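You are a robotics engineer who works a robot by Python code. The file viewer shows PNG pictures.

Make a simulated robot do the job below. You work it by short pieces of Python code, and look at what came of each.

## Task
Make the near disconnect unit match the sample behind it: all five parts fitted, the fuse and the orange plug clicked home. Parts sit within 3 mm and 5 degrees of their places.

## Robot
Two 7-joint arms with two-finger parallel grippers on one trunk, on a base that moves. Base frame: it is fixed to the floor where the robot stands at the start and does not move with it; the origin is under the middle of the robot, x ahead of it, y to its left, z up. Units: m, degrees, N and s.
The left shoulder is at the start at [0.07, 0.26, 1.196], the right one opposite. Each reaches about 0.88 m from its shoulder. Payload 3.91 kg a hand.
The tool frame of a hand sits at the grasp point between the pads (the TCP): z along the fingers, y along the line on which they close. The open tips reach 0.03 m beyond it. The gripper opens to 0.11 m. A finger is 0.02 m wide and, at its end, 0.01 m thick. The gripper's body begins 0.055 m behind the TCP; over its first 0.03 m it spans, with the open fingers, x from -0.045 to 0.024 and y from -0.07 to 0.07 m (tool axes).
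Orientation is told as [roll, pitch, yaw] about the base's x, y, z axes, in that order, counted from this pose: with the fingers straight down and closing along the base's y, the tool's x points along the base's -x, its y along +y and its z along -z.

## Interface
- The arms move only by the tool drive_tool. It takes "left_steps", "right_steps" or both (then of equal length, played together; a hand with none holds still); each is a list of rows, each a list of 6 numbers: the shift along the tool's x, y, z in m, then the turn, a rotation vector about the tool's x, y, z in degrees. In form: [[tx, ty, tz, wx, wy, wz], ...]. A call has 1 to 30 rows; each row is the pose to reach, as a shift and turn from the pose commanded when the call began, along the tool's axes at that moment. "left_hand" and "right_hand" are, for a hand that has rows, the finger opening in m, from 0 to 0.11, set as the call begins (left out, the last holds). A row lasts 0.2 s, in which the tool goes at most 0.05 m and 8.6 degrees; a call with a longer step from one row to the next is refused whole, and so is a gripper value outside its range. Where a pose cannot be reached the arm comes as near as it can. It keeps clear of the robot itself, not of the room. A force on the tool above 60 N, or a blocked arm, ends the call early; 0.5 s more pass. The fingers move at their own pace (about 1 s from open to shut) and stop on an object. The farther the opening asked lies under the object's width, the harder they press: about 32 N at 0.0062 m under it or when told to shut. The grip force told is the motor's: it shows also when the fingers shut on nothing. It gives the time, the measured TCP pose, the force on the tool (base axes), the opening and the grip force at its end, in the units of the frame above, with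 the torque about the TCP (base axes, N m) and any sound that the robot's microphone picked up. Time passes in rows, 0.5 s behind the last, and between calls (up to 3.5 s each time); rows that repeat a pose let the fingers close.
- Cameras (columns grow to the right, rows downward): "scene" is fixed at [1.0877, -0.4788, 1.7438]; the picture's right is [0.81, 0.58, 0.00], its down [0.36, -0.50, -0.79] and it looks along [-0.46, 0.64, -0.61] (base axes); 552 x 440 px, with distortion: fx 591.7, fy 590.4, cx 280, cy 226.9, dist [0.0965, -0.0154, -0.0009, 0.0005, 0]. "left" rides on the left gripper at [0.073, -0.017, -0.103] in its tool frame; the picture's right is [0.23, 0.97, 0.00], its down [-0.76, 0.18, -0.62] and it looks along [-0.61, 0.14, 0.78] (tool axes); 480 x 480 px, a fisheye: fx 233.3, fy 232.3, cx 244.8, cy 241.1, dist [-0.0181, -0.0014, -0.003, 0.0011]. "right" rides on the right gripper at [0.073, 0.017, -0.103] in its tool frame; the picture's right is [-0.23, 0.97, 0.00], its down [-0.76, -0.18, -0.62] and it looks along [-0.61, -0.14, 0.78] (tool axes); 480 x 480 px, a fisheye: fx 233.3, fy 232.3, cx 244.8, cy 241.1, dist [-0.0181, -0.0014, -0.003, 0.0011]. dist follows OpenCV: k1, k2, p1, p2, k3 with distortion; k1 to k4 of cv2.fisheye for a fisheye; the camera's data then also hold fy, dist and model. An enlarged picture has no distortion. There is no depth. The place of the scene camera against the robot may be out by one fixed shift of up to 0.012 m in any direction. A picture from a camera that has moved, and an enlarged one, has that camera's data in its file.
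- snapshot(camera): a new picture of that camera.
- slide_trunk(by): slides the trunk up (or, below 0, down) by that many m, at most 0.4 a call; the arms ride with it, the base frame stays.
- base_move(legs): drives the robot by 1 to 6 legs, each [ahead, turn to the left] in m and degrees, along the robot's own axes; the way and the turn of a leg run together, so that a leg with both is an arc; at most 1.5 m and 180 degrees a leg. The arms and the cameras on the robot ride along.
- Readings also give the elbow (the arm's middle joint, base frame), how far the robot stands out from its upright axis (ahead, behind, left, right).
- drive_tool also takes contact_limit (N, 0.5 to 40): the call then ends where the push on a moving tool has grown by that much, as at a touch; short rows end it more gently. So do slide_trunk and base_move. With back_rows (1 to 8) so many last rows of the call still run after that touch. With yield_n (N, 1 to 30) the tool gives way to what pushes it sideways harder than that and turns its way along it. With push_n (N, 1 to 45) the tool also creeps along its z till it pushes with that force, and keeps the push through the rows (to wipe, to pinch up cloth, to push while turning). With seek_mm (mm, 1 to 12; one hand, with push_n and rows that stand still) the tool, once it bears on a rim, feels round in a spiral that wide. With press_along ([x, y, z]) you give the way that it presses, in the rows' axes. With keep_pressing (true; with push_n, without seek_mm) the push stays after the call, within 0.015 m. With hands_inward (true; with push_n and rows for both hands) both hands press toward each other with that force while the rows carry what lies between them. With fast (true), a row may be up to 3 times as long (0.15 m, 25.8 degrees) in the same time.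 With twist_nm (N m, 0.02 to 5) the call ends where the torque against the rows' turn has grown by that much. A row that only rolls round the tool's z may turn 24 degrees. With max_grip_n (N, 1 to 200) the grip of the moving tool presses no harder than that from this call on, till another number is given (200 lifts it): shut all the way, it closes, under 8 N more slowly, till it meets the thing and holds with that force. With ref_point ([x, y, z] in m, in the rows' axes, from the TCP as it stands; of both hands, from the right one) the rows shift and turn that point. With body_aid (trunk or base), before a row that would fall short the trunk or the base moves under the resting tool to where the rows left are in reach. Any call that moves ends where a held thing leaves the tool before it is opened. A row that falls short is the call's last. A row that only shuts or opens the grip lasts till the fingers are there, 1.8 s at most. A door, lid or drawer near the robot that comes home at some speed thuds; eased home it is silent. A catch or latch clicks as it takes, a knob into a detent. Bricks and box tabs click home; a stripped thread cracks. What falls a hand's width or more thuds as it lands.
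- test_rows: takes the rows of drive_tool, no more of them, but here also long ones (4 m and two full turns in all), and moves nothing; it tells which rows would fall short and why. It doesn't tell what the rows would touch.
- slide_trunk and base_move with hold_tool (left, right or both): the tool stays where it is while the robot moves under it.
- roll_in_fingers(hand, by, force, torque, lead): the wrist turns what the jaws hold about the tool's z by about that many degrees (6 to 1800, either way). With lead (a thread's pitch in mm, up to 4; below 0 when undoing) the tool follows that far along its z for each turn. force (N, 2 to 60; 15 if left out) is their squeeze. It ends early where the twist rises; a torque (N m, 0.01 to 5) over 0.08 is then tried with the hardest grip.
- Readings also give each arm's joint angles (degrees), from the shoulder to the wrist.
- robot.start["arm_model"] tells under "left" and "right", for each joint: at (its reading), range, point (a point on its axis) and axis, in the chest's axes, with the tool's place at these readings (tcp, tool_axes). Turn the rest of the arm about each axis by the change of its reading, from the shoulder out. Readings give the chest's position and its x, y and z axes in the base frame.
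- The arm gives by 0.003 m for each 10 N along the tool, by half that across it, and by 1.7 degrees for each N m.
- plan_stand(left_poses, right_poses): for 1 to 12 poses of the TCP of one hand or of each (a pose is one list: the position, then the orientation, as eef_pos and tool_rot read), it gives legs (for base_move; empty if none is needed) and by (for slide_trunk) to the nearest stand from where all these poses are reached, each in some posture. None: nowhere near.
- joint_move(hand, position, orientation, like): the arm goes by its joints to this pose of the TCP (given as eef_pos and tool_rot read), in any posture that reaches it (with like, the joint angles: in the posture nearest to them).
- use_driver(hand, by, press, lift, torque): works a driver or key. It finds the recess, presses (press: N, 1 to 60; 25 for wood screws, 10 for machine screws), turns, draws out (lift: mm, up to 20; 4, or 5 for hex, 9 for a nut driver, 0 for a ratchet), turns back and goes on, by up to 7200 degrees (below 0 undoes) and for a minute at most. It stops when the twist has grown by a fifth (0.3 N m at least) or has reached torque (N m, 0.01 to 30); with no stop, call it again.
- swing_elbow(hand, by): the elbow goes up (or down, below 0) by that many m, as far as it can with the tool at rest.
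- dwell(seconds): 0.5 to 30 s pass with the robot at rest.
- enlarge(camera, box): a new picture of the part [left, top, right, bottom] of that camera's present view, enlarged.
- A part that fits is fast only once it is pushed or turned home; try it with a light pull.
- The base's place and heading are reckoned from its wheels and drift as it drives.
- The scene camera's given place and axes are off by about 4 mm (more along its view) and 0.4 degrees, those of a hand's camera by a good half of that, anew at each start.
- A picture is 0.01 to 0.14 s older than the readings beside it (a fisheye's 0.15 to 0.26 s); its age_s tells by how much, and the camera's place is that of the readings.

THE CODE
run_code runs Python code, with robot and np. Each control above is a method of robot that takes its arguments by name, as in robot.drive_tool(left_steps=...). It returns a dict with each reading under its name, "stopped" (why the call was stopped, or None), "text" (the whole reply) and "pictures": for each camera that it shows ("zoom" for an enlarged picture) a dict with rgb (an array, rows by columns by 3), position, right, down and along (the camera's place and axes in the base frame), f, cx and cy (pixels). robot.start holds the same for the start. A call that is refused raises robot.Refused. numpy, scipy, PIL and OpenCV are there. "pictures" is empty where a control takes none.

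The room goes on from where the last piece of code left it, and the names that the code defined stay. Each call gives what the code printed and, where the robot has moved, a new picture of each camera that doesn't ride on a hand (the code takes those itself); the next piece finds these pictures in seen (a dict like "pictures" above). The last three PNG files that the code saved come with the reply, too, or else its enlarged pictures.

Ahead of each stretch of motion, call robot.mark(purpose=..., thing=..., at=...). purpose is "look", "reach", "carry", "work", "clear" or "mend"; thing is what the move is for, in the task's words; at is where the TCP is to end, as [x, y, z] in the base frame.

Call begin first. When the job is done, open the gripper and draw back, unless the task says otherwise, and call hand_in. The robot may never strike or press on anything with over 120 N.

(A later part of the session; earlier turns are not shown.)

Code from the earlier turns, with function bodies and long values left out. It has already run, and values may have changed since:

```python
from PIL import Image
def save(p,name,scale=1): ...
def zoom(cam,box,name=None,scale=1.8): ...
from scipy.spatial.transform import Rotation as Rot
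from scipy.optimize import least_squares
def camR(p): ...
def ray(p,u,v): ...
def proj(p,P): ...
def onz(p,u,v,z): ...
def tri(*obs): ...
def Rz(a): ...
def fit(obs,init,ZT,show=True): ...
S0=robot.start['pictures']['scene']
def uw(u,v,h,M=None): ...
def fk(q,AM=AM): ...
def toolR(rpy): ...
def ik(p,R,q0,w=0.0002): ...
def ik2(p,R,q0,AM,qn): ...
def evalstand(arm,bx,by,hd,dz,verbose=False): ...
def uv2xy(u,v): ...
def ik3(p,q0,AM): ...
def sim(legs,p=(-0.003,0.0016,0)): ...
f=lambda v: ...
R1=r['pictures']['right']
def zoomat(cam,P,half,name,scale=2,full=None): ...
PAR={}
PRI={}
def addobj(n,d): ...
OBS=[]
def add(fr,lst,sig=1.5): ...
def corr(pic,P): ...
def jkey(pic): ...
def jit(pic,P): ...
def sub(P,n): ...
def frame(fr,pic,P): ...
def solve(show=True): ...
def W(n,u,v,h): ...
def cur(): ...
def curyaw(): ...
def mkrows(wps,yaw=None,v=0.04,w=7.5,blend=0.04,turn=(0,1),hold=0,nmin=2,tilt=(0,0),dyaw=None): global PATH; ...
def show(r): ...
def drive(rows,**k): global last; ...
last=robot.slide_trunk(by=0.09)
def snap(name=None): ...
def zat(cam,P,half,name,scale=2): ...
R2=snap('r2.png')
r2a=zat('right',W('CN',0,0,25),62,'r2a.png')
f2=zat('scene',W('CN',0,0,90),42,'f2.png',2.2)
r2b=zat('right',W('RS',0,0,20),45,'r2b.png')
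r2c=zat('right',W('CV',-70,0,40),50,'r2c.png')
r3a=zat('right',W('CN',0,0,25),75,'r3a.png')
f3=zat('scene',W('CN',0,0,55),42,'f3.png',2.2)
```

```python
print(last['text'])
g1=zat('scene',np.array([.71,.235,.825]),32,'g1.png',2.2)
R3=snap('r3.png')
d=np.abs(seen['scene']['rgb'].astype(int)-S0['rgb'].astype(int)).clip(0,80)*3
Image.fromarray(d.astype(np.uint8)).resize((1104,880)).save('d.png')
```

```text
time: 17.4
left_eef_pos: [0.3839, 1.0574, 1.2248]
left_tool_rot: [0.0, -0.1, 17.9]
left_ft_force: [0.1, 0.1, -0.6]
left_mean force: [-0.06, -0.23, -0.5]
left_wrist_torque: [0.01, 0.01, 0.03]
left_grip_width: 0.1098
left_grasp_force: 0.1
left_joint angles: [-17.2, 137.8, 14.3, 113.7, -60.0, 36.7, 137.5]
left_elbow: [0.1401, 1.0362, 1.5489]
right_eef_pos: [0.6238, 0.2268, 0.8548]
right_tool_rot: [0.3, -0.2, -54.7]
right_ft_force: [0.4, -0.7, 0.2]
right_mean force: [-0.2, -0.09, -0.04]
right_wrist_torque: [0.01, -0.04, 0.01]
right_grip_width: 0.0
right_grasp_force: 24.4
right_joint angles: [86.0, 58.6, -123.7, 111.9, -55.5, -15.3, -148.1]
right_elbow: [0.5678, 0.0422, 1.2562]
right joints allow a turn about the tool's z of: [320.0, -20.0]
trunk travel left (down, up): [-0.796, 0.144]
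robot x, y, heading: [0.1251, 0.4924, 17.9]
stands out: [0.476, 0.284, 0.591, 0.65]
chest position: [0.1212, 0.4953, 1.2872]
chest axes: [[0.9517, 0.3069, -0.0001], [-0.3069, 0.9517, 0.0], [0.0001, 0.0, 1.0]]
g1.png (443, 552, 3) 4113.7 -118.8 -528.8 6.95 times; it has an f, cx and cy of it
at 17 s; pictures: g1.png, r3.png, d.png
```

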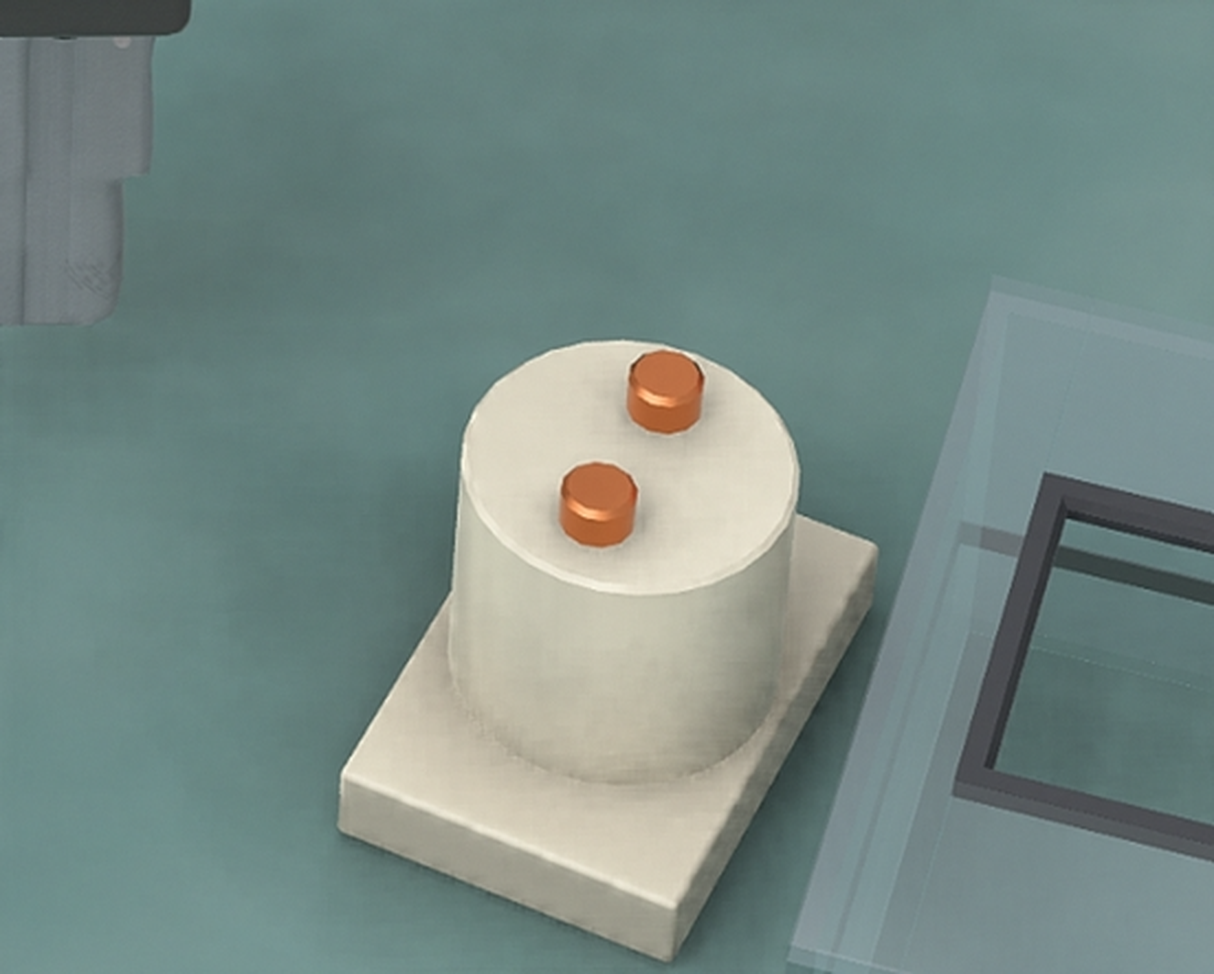

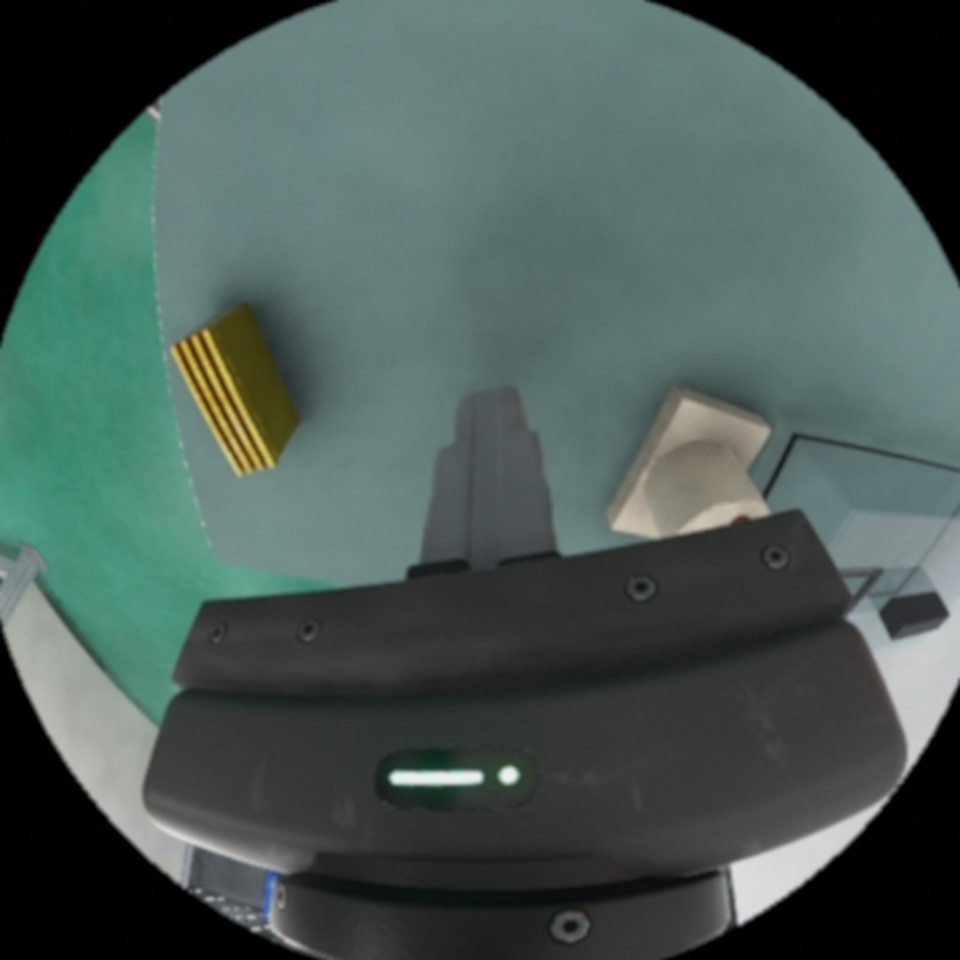

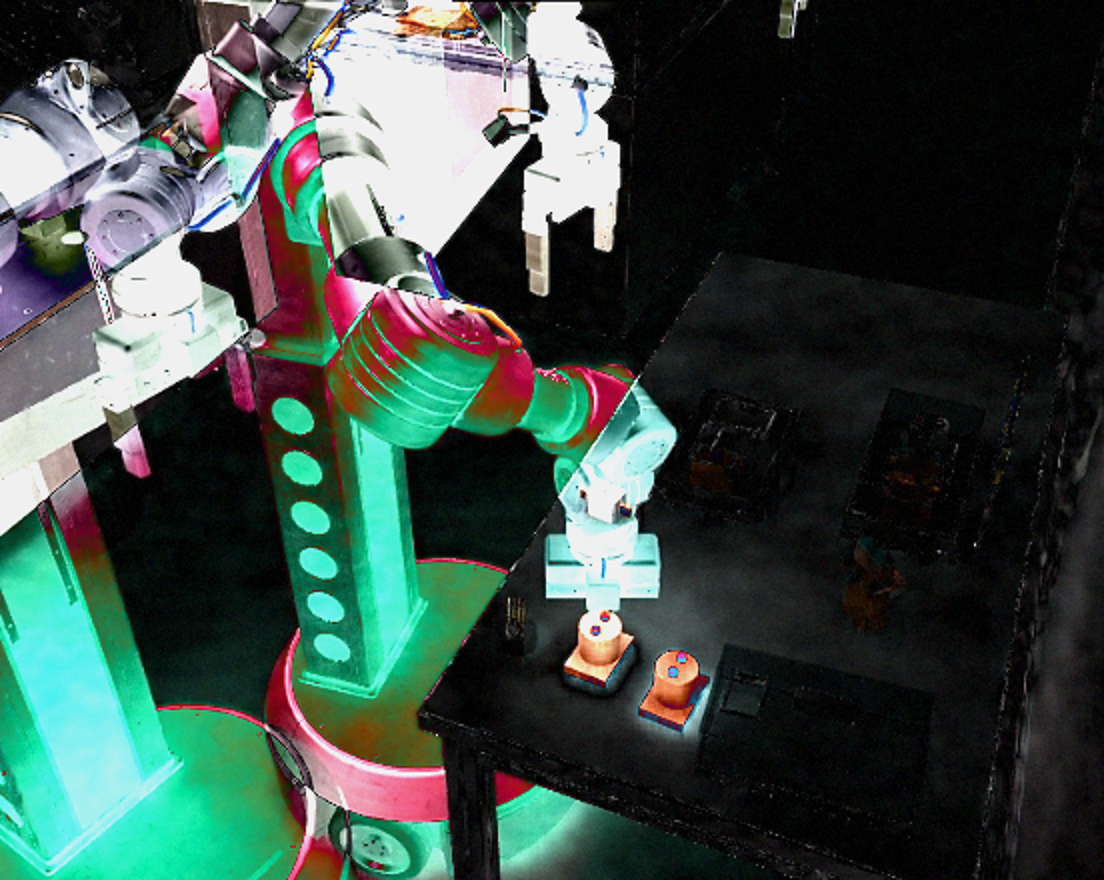

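```python
def fitpose(n,obs,x0,free='xyt',z=None,show=True):
    d=sub(PAR,n);base=dict(x=x0[0]*1000,y=x0[1]*1000,z=PAR['ZT'] if z is None else z*1000,t=x0[2],a=0,b=0)
    cs=[corr(o[0],PAR) for o in obs]
    def res(x):
        q=dict(base,**dict(zip(free,x)));R=Rot.from_rotvec(np.radians([q['a'],q['b'],0])).as_matrix()@Rz(q['t'])
        return np.concatenate([proj(c,(R@np.array(eval(o[1],{},d))+[q['x'],q['y'],q['z']])/1000)[0]-o[2] for c,o in zip(cs,obs)])
    s=least_squares(res,[base[k] for k in free]);q=dict(base,**dict(zip(free,map(float,s.x))))
    if show: print(n,{k:round(v,2) for k,v in q.items()},'res',s.fun.round(0))
    return q
q=fitpose('CN',[(g1,'-a,-b,h',(340,770)),(g1,'a,-b,h',(678,907)),(g1,'a,b,h',(880,545)),(g1,'-a,-b,0',(337,831)),(g1,'a,-b,0',(671,966)),(g1,'0,-t,H2',(599,486)),(g1,'0,t,H2',(667,374)),(g1,'0,0,H',(631,466)),(r3a,'-a,-b,h',(828,837))],(.71,.235,7))
for k in list(sub(PAR,'CN')): pass
C2=np.array([q['x'],q['y'],q['z']])/1000;C2t=q['t']
def loc(n,P):
    o,R=frame(n,None,PAR);return (np.array(P)-o)@R*1000
print(loc('CV',C2))
add('T',[(f3,'-bx,-b1,bz',(347,328.5)),(f3,'-bx,-b2,bz',(470,327)),(f3,'-bx,b2,bz',(768.5,325)),(f3,'-bx,b1,bz',(891.5,324))],1)
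for c in 'xyzabc': PAR.setdefault(jkey(f3)+'.'+c,0);PRI[jkey(f3)+'.'+c]=(0,.5 if c in 'xyz' else .08)
solve()
p0=cur()[0]
rows=mkrows([p0+[0,0,.052],C2+[0,0,.108],C2+[0,0,.052]],yaw=C2t-90,v=0.025,blend=[.025,.012],turn=(0.1,.65));print(len(rows),robot.test_rows(right_steps=rows)['text']);print(PATH)
```

```text
CN {'x': 717.87, 'y': 222.41, 'z': 799.74, 't': 6.9, 'a': 0, 'b': 0} res [ 0.  2. -2.  0.  2. -1. -0. -1. -0. -1.  1. -2.  1. -1. -0. -1. -1.  5.]
[-139.5205   26.2484    0.    ]
  big U pu,-pv,ph [ 852. 1031.] [-0.6 -3.4]
  big U pu,pv,ph [1220.  202.] [ 1.  -3.5]
  big U fu-fa,fv+fi,fh [820. 348.] [-1.2  3.8]
  big CV hu-ha,-hb,h [377. 296.] [-1.1  3.8]
  big RS a,-b,0 [812. 735.] [1.4 4.5]
  big CV -a,b,h [456. 257.] [3.7 4.9]
  big CV -a,b,0 [244.  81.] [ -5.4 -11.3]
  big T -a,-w-g,L [137. 930.] [-3.3  6.3]
rms 0.79 ZT 799.5 +- 0.7
S x=-2.43(1.5) y=-25.09(1.5) z=-7.79(2.3) a=0.15 b=0.26 c=-0.89
H x=-1.62(0.3) y=-0.60(0.4) z=-0.86(0.5) a=0.37 b=0.02 c=-0.01
T a=9.76 L=30.02 sx=5.57 sy=15.63 sz=-48.77 g=0.98 bx=22.96 b1=46.05 b2=25.24 bz=-62.46
U x=565.75(0.5) y=617.46(0.6) th=12.10(0.1) ru=63.69 rv=105.98 rh=19.99 ph=7.11 pu=65.86 pv=122.45 cu=-0.10 cv=64.41 ca=39.04 cb=28.08 ch=19.17 eu=-29.16 ev=-4.98 ea=13.12 eb=32.28 su=0.02 sv=-68.56 sa=24.96 sb=17.12 sh=45.28 fu=24.99 fv=-4.95 fa=5.99 fg=1.90 fi=22.66 fo=34.76 fh=31.21 bu=50.14 bv=114.71 bh=9.37
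RS x=533.97(0.4) y=200.04(0.4) th=34.62(0.1) a=8.94 b=27.91 h=31.66
CN x=624.08(0.4) y=225.99(0.4) th=7.38(0.1) a=23.91 b=34.94 h=11.44 t=10.96 H=48.73 H2=55.76
FU x=499.59(0.4) y=428.70(0.5) th=2.58(0.2) a=20.74 b=13.32 h=33.85 L=35.11 t=1.40 h1=9.32 h2=22.83 hd=36.17
PL x=825.44(0.6) y=442.72(0.7) th=-31.61(0.3) fa=29.58 fb=20.77 f1=65.59 f2=70.06 a=20.12 b=12.02 ha=23.02 hb=8.19 H=96.42
CV x=859.29(0.6) y=236.96(0.6) th=16.57(0.1) a=100.09 b=57.66 h=63.26 wu=-68.25 wv=-0.82 wa=18.47 wb=27.35 hu=4.96 ha=27.88 hb=5.51 H=84.50 wh=65.21
J4170_6103_11223 [ 0.15 -0.24  0.13  0.01 -0.02 -0.  ]
J6203_2285_9154 [-0.15  0.14 -0.26  0.04  0.04  0.04]
J6238_2268_8548 [ 0.    0.12  0.16 -0.02  0.02 -0.03]
11 every row is in reach
[[  0.6238   0.2268   0.8548 -54.7   ]
 [  0.6238   0.2268   0.8589 -54.7   ]
 [  0.6238   0.2268   0.8714 -57.1646]
 [  0.6251   0.2267   0.8918 -62.6869]
 [  0.6411   0.226    0.9062 -68.2095]
 [  0.6638   0.2249   0.9072 -73.732 ]
 [  0.6866   0.2239   0.9074 -79.2545]
 [  0.7094   0.2228   0.9074 -83.0311]
 [  0.7179   0.2224   0.8888 -83.0996]
 [  0.7179   0.2224   0.8683 -83.0996]
 [  0.7179   0.2224   0.8559 -83.0996]
 [  0.7179   0.2224   0.8517 -83.0996]]
at 17 s; pictures: scene
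```

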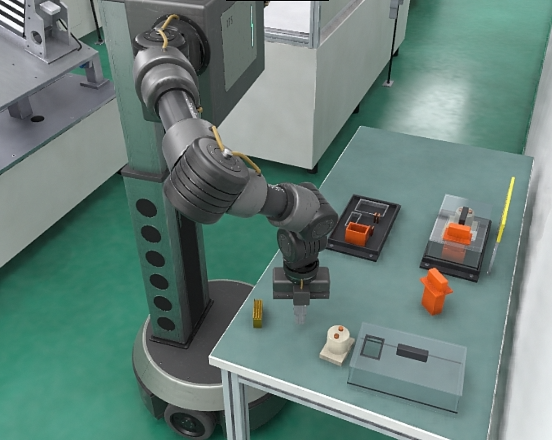

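```python
q=fitpose('CN',[(g1,'-a,-b,h',(340,770)),(g1,'a,-b,h',(678,907)),(g1,'a,b,h',(880,545)),(g1,'-a,-b,0',(337,831)),(g1,'a,-b,0',(671,966)),(g1,'0,-t,H2',(599,486)),(g1,'0,t,H2',(667,374)),(g1,'0,0,H',(631,466))],(.71,.235,7))
C2=np.array([q['x'],q['y'],q['z']])/1000;C2t=q['t']
robot.mark(purpose='mend',thing='contactor (white round part)',at=[float(v) for v in C2+[0,0,.052]])
rows=mkrows([p0+[0,0,.052],C2+[0,0,.105]],yaw=C2t-180,v=0.025,w=8.3,blend=.03)
t=robot.test_rows(right_steps=rows)['text'];print(len(rows),t)
if 'every row' in t: drive(rows,right_hand=0.07)
R4=snap('r4.png')
r4a=zat('right',C2+[0,0,.025],66,'r4a.png')
f4=zat('scene',C2+[0,0,.09],44,'f4.png',2.2)
```

```text
CN {'x': 718.0, 'y': 222.25, 'z': 799.54, 't': 7.02, 'a': 0, 'b': 0} res [ 0.  3. -2.  1.  2. -1. -0. -0. -0. -1.  1. -1.  0. -1. -0. -0.]
17 every row is in reach
time: 21.3
right_eef_pos: [0.7188, 0.2225, 0.9047]
right_tool_rot: [-0.1, -0.4, -173.2]
right_ft_force: [-0.2, -0.1, 0.0]
right_wrist_torque: [0.01, -0.01, 0.01]
right_grip_width: 0.0698
right_grasp_force: 0.1
right_joint angles: [88.7, 55.8, -113.3, 95.0, -66.0, -2.5, -40.1]
right_elbow: [0.584, 0.06, 1.2701]
right joints allow a turn about the tool's z of: [210.0, -140.0]
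chest position: [0.1223, 0.4938, 1.2862]
r4a.png (480, 480, 3) 723.0 231.1 473.6 3.10 times; it has an f, cx and cy of it
f4.png (443, 552, 3) 2987.3 -21.0 -242.6 5.05 times; it has an f, cx and cy of it
at 21 s; pictures: scene, r4.png, r4a.png, f4.png
```

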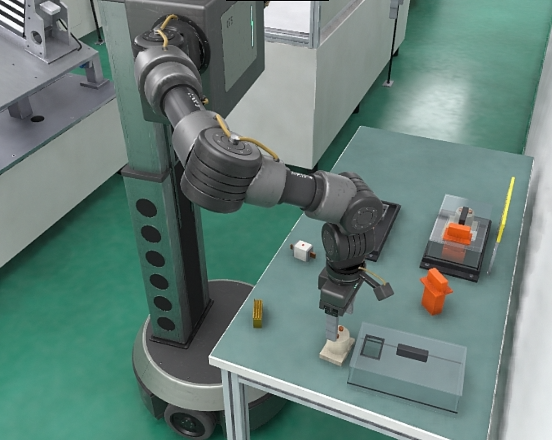

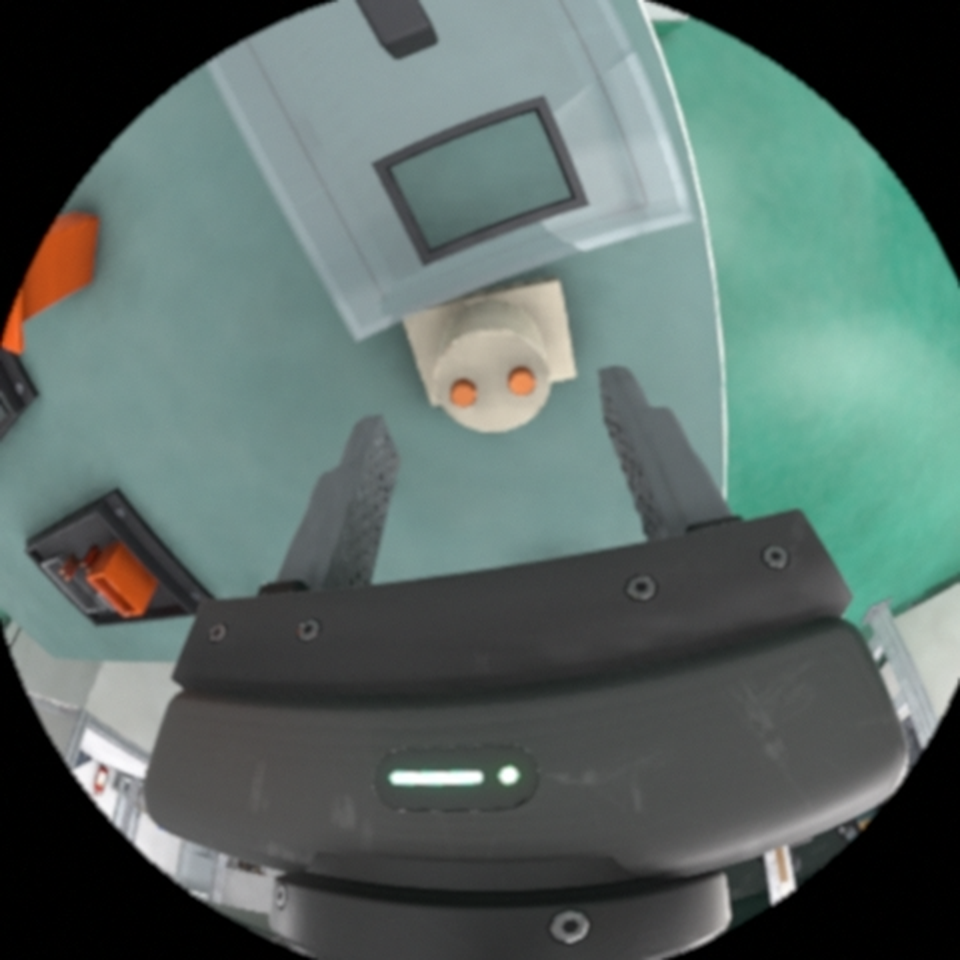

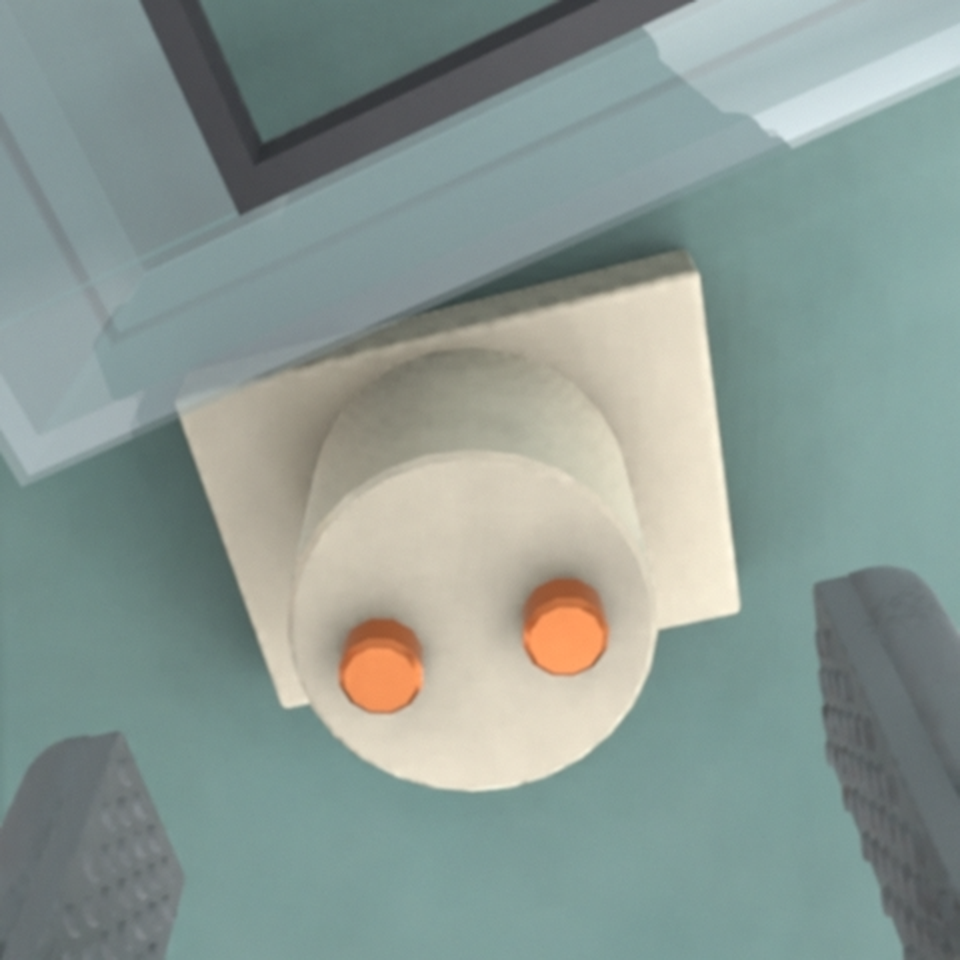

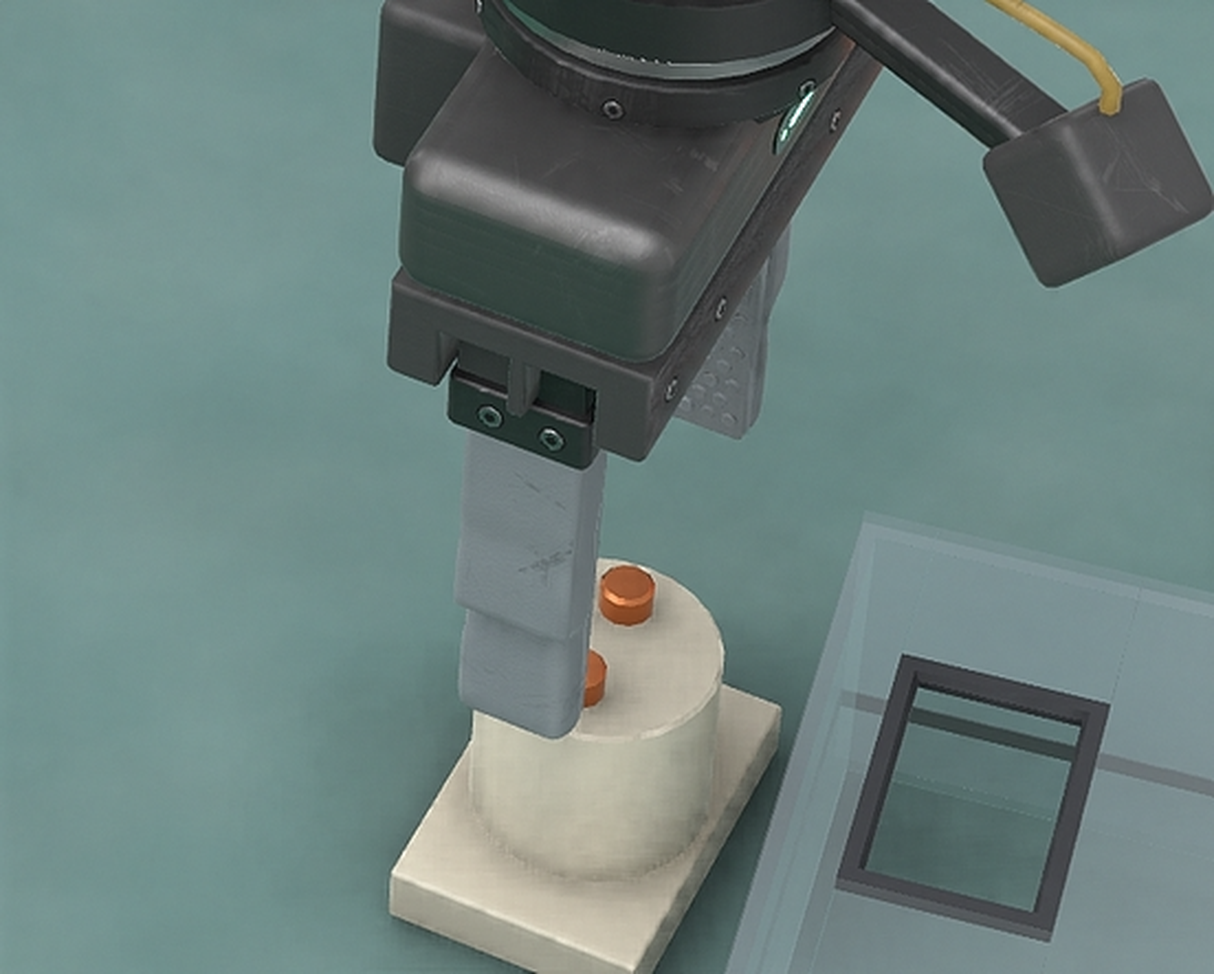

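```python
ALIAS={'C2':'CN'}
def sub(P,n):
    n=ALIAS.get(n,n);return {k[len(n)+1:]:v for k,v in P.items() if k.startswith(n+'.')}
PAR.update({'C2.x':C2[0]*1000,'C2.y':C2[1]*1000,'C2.th':C2t})
def newj(pic):
    for c in 'xyzabc': PAR.setdefault(jkey(pic)+'.'+c,0);PRI[jkey(pic)+'.'+c]=(0,.4 if c in 'xyz' else .06)
newj(R4)
add('C2',[(g1,'-a,-b,h',(340,770)),(g1,'a,-b,h',(678,907)),(g1,'a,b,h',(880,545)),(g1,'-a,-b,0',(337,831)),(g1,'a,-b,0',(671,966)),(g1,'0,-t,H2',(599,486)),(g1,'0,t,H2',(667,374)),(g1,'0,0,H',(631,466)),
(r4a,'0,t,H2',(382,677)),(r4a,'0,-t,H2',(565,639)),(r4a,'a,b,h',(177,409)),(r4a,'a,-b,h',(699,271)),(r4a,'-a,-b,h',(741,611)),(r4a,'-a,b,h',(285,710))],1.7)
add('CV',[(r4a,'-a,b,h',(22,486)),(r4a,'wu-wa,wv+wb,wh',(240,215))],2)
add('CV',[(R4,'wu+wa,wv+wb,wh',(373,165)),(R4,'wu+wa,wv-wb,wh',(544,96)),(R4,'wu-wa,wv-wb,wh',(588,204)),(R4,'-a,-b,h',(693,219))],1.2)
add('T',[(f4,'-sx,w+sy,sz',(489,415)),(f4,'sx,w+sy,sz',(552,438.5)),(f4,'bx,b1,bz',(672,388)),(f4,'bx,b2,bz',(721,308))],1.2)
add('T',[(R4,'bx,-b1,bz',(217,632)),(R4,'bx,-b2,bz',(309,630)),(R4,'bx,b2,bz',(641,587)),(R4,'bx,b1,bz',(776,556))],1.5)
solve()
C2=W('C2',0,0,0)
drive(mkrows([C2+[0,0,.053]],yaw=PAR['C2.th']-180,v=0.02))
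R5=snap('r5.png')
```

```text
big U pu,-pv,ph [ 852. 1031.] [-0.3 -3.3]
  big U pu,pv,ph [1220.  202.] [ 0.7 -3.4]
  big U fu-fa,fv+fi,fh [820. 348.] [-1.   3.7]
  big CV hu-ha,-hb,h [377. 296.] [-1.1  3.4]
  big RS a,-b,0 [812. 735.] [1.6 4.5]
  big CV -a,b,h [456. 257.] [7.4 3.2]
  big CV -a,b,0 [244.  81.] [ -2.3 -13.7]
  big T a,-w-g,L [ 68. 776.] [-6.6  3.5]
  big T -a,-w-g,L [137. 930.] [-5.2  6.4]
  big C2 a,b,h [177. 409.] [-2.4 -6. ]
  big CV -a,b,h [ 22. 486.] [ 7.1 -1.1]
rms 0.9 ZT 800.8 +- 0.6
S x=-4.88(1.2) y=-22.33(1.2) z=-9.43(1.9) a=0.16 b=0.24 c=-0.92
H x=-0.70(0.2) y=-1.21(0.3) z=-1.21(0.4) a=0.17 b=-0.23 c=-0.11
T a=9.76 L=30.04 sx=5.62 sy=15.36 sz=-48.75 g=1.09 bx=23.76 b1=45.75 b2=25.05 bz=-64.89
U x=565.90(0.4) y=617.04(0.5) th=12.09(0.1) ru=63.51 rv=105.68 rh=20.02 ph=7.16 pu=65.67 pv=122.04 cu=-0.09 cv=64.31 ca=38.93 cb=28.01 ch=19.12 eu=-29.06 ev=-4.86 ea=13.09 eb=32.20 su=0.01 sv=-68.30 sa=24.89 sb=17.09 sh=45.20 fu=24.93 fv=-4.88 fa=5.96 fg=1.89 fi=22.59 fo=34.67 fh=31.18 bu=50.03 bv=114.43 bh=9.52
RS x=534.04(0.3) y=200.96(0.3) th=34.60(0.1) a=8.91 b=27.81 h=31.56
CN x=623.84(0.3) y=226.87(0.3) th=7.34(0.1) a=23.77 b=34.81 h=11.52 t=10.90 H=48.56 H2=55.38
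FU x=499.86(0.4) y=428.85(0.4) th=2.52(0.2) a=20.70 b=13.27 h=33.81 L=35.03 t=1.39 h1=9.36 h2=22.84 hd=36.12
PL x=824.61(0.4) y=442.88(0.6) th=-31.62(0.3) fa=29.48 fb=20.71 f1=65.39 f2=69.84 a=20.06 b=11.98 ha=22.95 hb=8.17 H=96.13
CV x=858.10(0.4) y=237.92(0.4) th=16.54(0.1) a=99.89 b=57.92 h=63.09 wu=-67.83 wv=-0.55 wa=18.32 wb=26.71 hu=5.04 ha=27.80 hb=5.58 H=83.97 wh=64.16
J4170_6103_11223 [ 0.28  0.08 -0.25  0.1   0.02  0.02]
J6203_2285_9154 [-0.11  0.43 -0.24  0.24  0.08  0.11]
J6238_2268_8548 [ 0.12  0.19  0.25 -0.02  0.02 -0.03]
J7188_2225_9047 [-0.18 -0.44  0.17 -0.03 -0.05 -0.01]
time: 22.4
right_eef_pos: [0.7171, 0.2219, 0.8519]
right_tool_rot: [-0.1, -0.2, -172.7]
right_ft_force: [0.1, 0.0, 0.4]
right_wrist_torque: [0.0, -0.02, -0.01]
right_grip_width: 0.0698
right_grasp_force: 0.1
right_joint angles: [82.0, 53.8, -113.9, 90.2, -59.6, -4.7, -43.3]
right_elbow: [0.5894, 0.0687, 1.2377]
right joints allow a turn about the tool's z of: [220.0, -140.0]
chest position: [0.1225, 0.4939, 1.2862]
at 22 s; pictures: scene, r5.png
```

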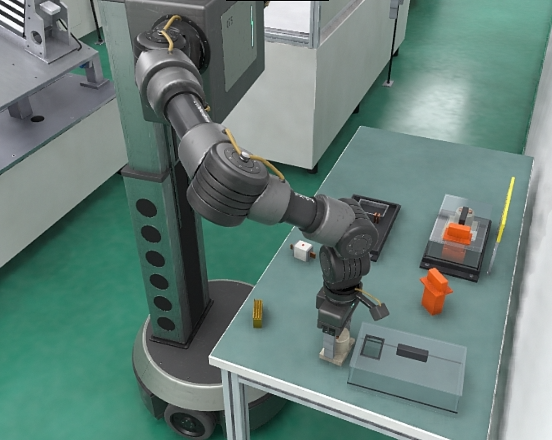

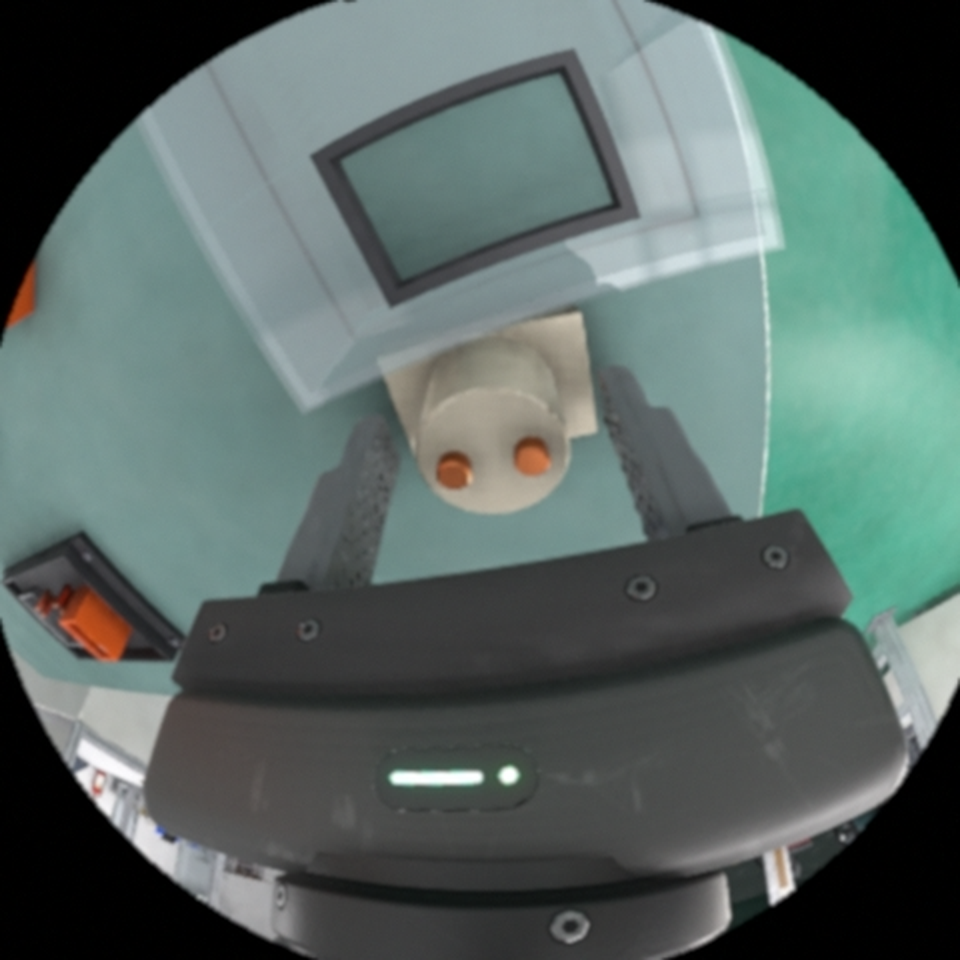

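```python
drive([[0]*6],right_hand=0.0)
r6a=zat('right',C2+[0,0,.03],75,'r6a.png')
f6=zat('scene',C2+[0,0,.05],40,'f6.png',2.2)
```

```text
time: 23.6
right_eef_pos: [0.7172, 0.2239, 0.8536]
right_tool_rot: [0.2, 0.2, -172.7]
right_ft_force: [-1.4, -0.4, 0.2]
right_mean force: [-0.39, 0.2, 0.39]
right_wrist_torque: [-0.03, 0.0, 0.01]
right_grip_width: 0.0435
right_grasp_force: 31.7
right_joint angles: [82.1, 53.7, -113.9, 90.6, -59.8, -5.3, -42.9]
right_elbow: [0.5894, 0.0687, 1.2377]
right joints allow a turn about the tool's z of: [220.0, -140.0]
chest position: [0.1222, 0.4938, 1.2862]
r6a.png (480, 480, 3) 662.7 235.7 344.7 2.84 times; it has an f, cx and cy of it
f6.png (443, 552, 3) 3288.4 -44.9 -366.8 5.56 times; it has an f, cx and cy of it
at 24 s; pictures: scene, r6a.png, f6.png
```

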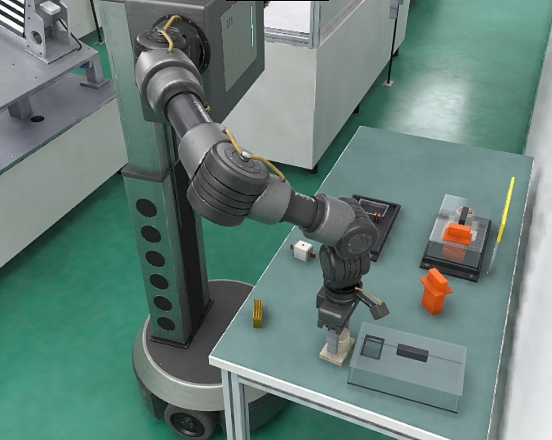

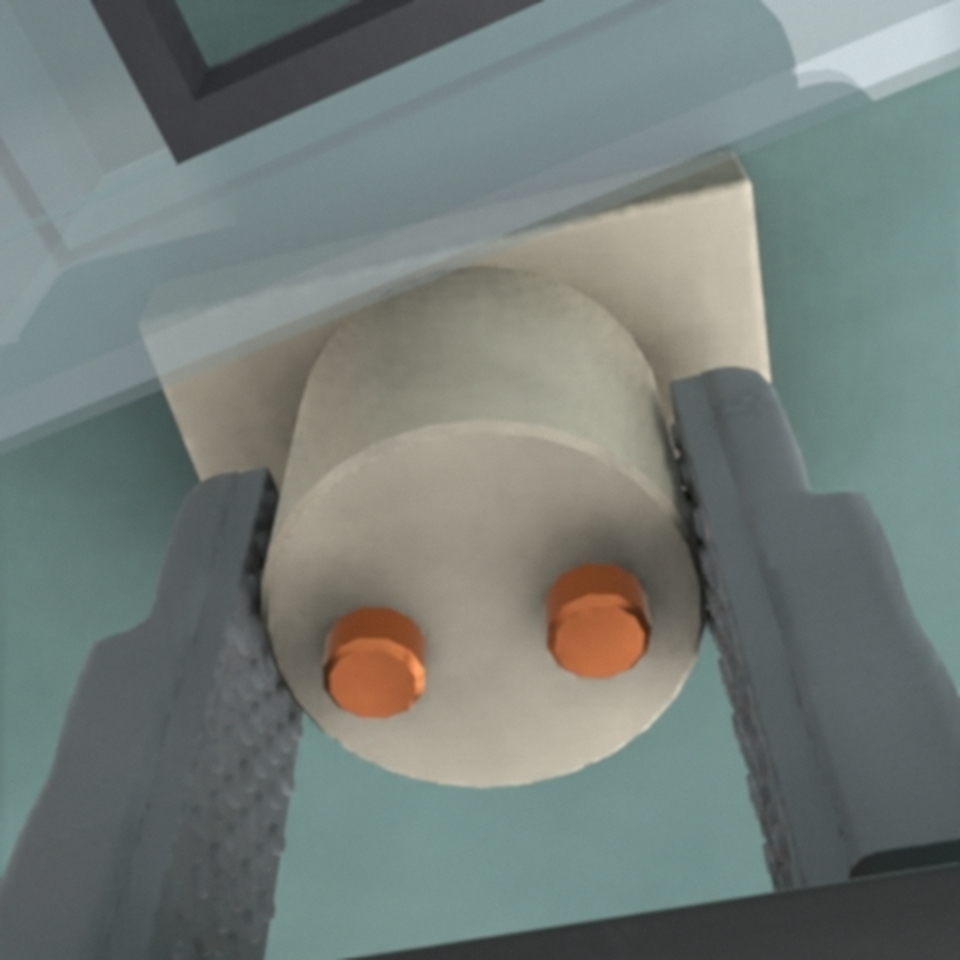

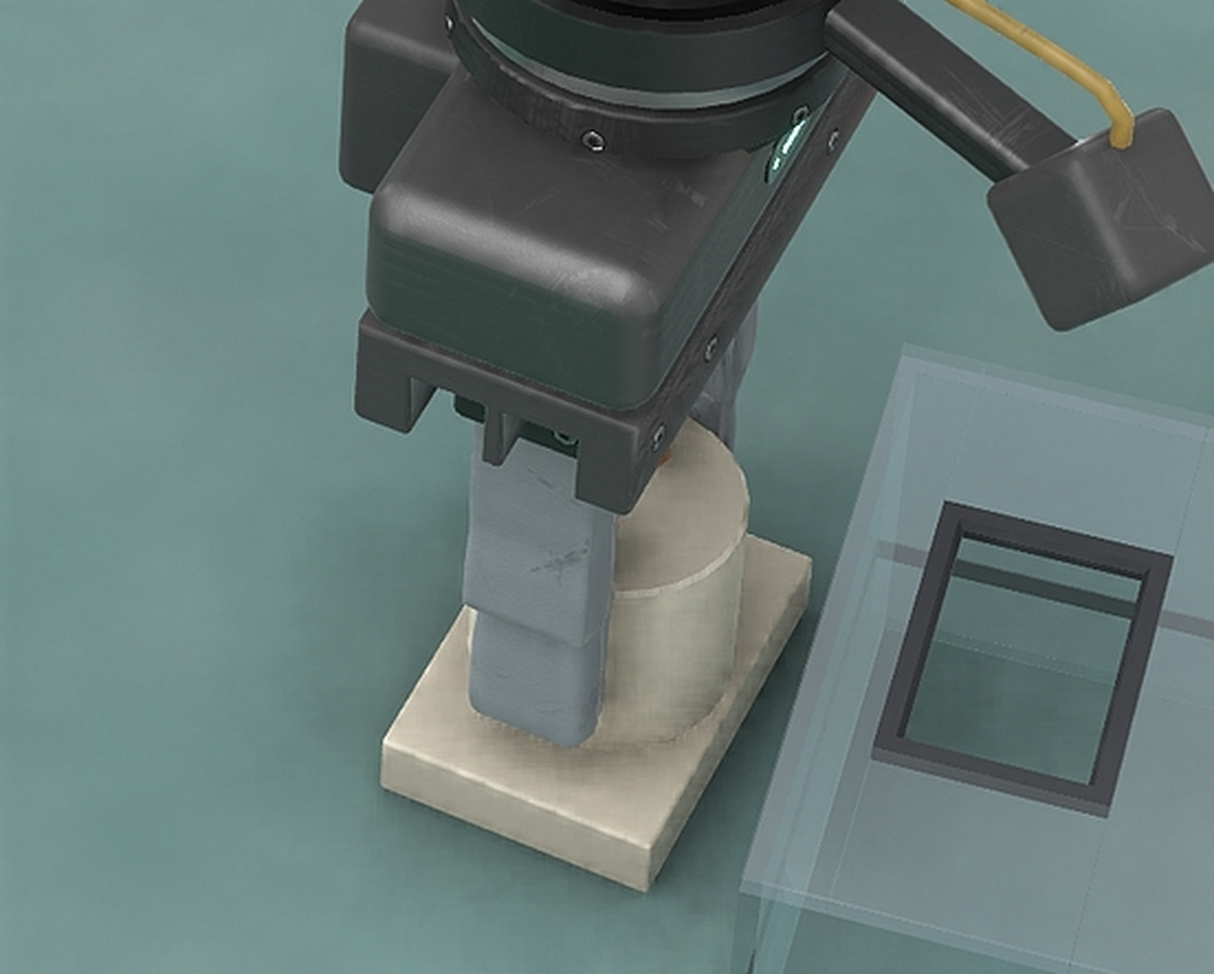

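```python
for p in (R1,R2,R3,R4,R5,r6a):
    Rt=toolR(p['rot']);print(Rt.T@(p['position']-p['tcp']),(Rt.T@camR(p))[:,2])
def tcpj(pic,obs):
    # how the hand really stands in a scene picture against its reading
    d=sub(PAR,'T');d['w']=pic['w']*500
    for e,uv in obs: print(e,(proj(corr(pic,PAR),pic['tcp']+toolR(pic['rot'])@np.array(eval(e,{},d))/1000)[0]-uv).round(1))
tcpj(f6,[('bx,b1,bz',(657,436)),('bx,b2,bz',(711,349))])
o1=[(r6a,'0,t,H2',(373,684)),(r6a,'0,-t,H2',(599,641)),(r6a,'a,b,h',(138,330)),(r6a,'a,-b,h',(752,178))]
o2=[(f6,'-a,-b,h',(382,739)),(f6,'a,-b,h',(652,847)),(f6,'a,b,h',(813,557)),(f6,'-a,-b,0',(380,787)),(f6,'a,-b,0',(647,894))]
fitpose('CN',o1,(C2[0],C2[1],7),'xyzt');fitpose('CN',o2,(C2[0],C2[1],7),'xyt');q=fitpose('CN',o1+o2,(C2[0],C2[1],7),'xyzt')
p0=cur()[0]
tgt=W('U',0,PAR['U.cv'],19+8+53)
yawC=curyaw()+(PAR['U.th']+90-q['t'])
rows=mkrows([p0+[-0.012,0,.085],W('U',10,-30,53+90),tgt+[0,0,.05],tgt],yaw=yawC,blend=[.03,.05,.03],turn=(.22,.9),hold=1)
print(yawC,len(rows),robot.test_rows(right_steps=rows)['text']);print(PATH)
```

```text
[ 0.074   0.0172 -0.1032] [-0.6069 -0.1411  0.7821]
[ 0.0731  0.0172 -0.1015] [-0.6043 -0.1412  0.7841]
[ 0.0738  0.0175 -0.1021] [-0.6067 -0.1439  0.7818]
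[ 0.073   0.0163 -0.1025] [-0.6065 -0.1407  0.7825]
[ 0.073   0.0156 -0.1031] [-0.6049 -0.1417  0.7836]
[ 0.0714  0.018  -0.1031] [-0.607  -0.1416  0.782 ]
bx,b1,bz [10.6 -3.1]
bx,b2,bz [ 9.  -5.1]
CN {'x': 716.4, 'y': 222.53, 'z': 801.58, 't': 7.93, 'a': 0, 'b': 0} res [ 2.  1.  0.  0. -1. -2. -2.  0.]
CN {'x': 717.29, 'y': 223.2, 'z': 800.76, 't': 7.17, 'a': 0, 'b': 0} res [ 1.  1. -1. -0.  1. -1. -0. -0. -0. -1.]
CN {'x': 716.85, 'y': 222.5, 'z': 801.85, 't': 7.88, 'a': 0, 'b': 0} res [ 2. -1.  1. -2. -2. -5. -1. -3. -2.  1. -2. -3. -5. -6. -3. -1. -1. -4.]
-78.48156275555988 23 every row is in reach
[[   0.7172    0.2239    0.8536 -172.7   ]
 [   0.7167    0.2239    0.8569 -172.7   ]
 [   0.7154    0.2239    0.8666 -172.7   ]
 [   0.7131    0.2239    0.8829 -172.7   ]
 [   0.7098    0.2239    0.9057 -172.7   ]
 [   0.7033    0.2322    0.9324 -172.6577]
 [   0.6917    0.2641    0.9392 -170.4785]
 [   0.6801    0.2984    0.9397 -164.9974]
 [   0.6686    0.3327    0.9401 -157.5996]
 [   0.657     0.367     0.9406 -150.1901]
 [   0.6455    0.4013    0.9411 -142.7807]
 [   0.6339    0.4356    0.9416 -135.3712]
 [   0.6223    0.4699    0.9421 -127.9618]
 [   0.6108    0.5042    0.9426 -120.5524]
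 [   0.5992    0.5385    0.943  -113.1429]
 [   0.5877    0.5728    0.9428 -105.7335]
 [   0.5763    0.6071    0.9406  -98.324 ]
 [   0.5653    0.6405    0.9364  -90.9146]
 [   0.5565    0.6675    0.9291  -83.8306]
 [   0.5527    0.6791    0.9103  -79.5382]
 [   0.5524    0.6799    0.8939  -78.4816]
 [   0.5524    0.6799    0.8841  -78.4816]
 [   0.5524    0.6799    0.8808  -78.4816]]
at 24 s; pictures: scene
```

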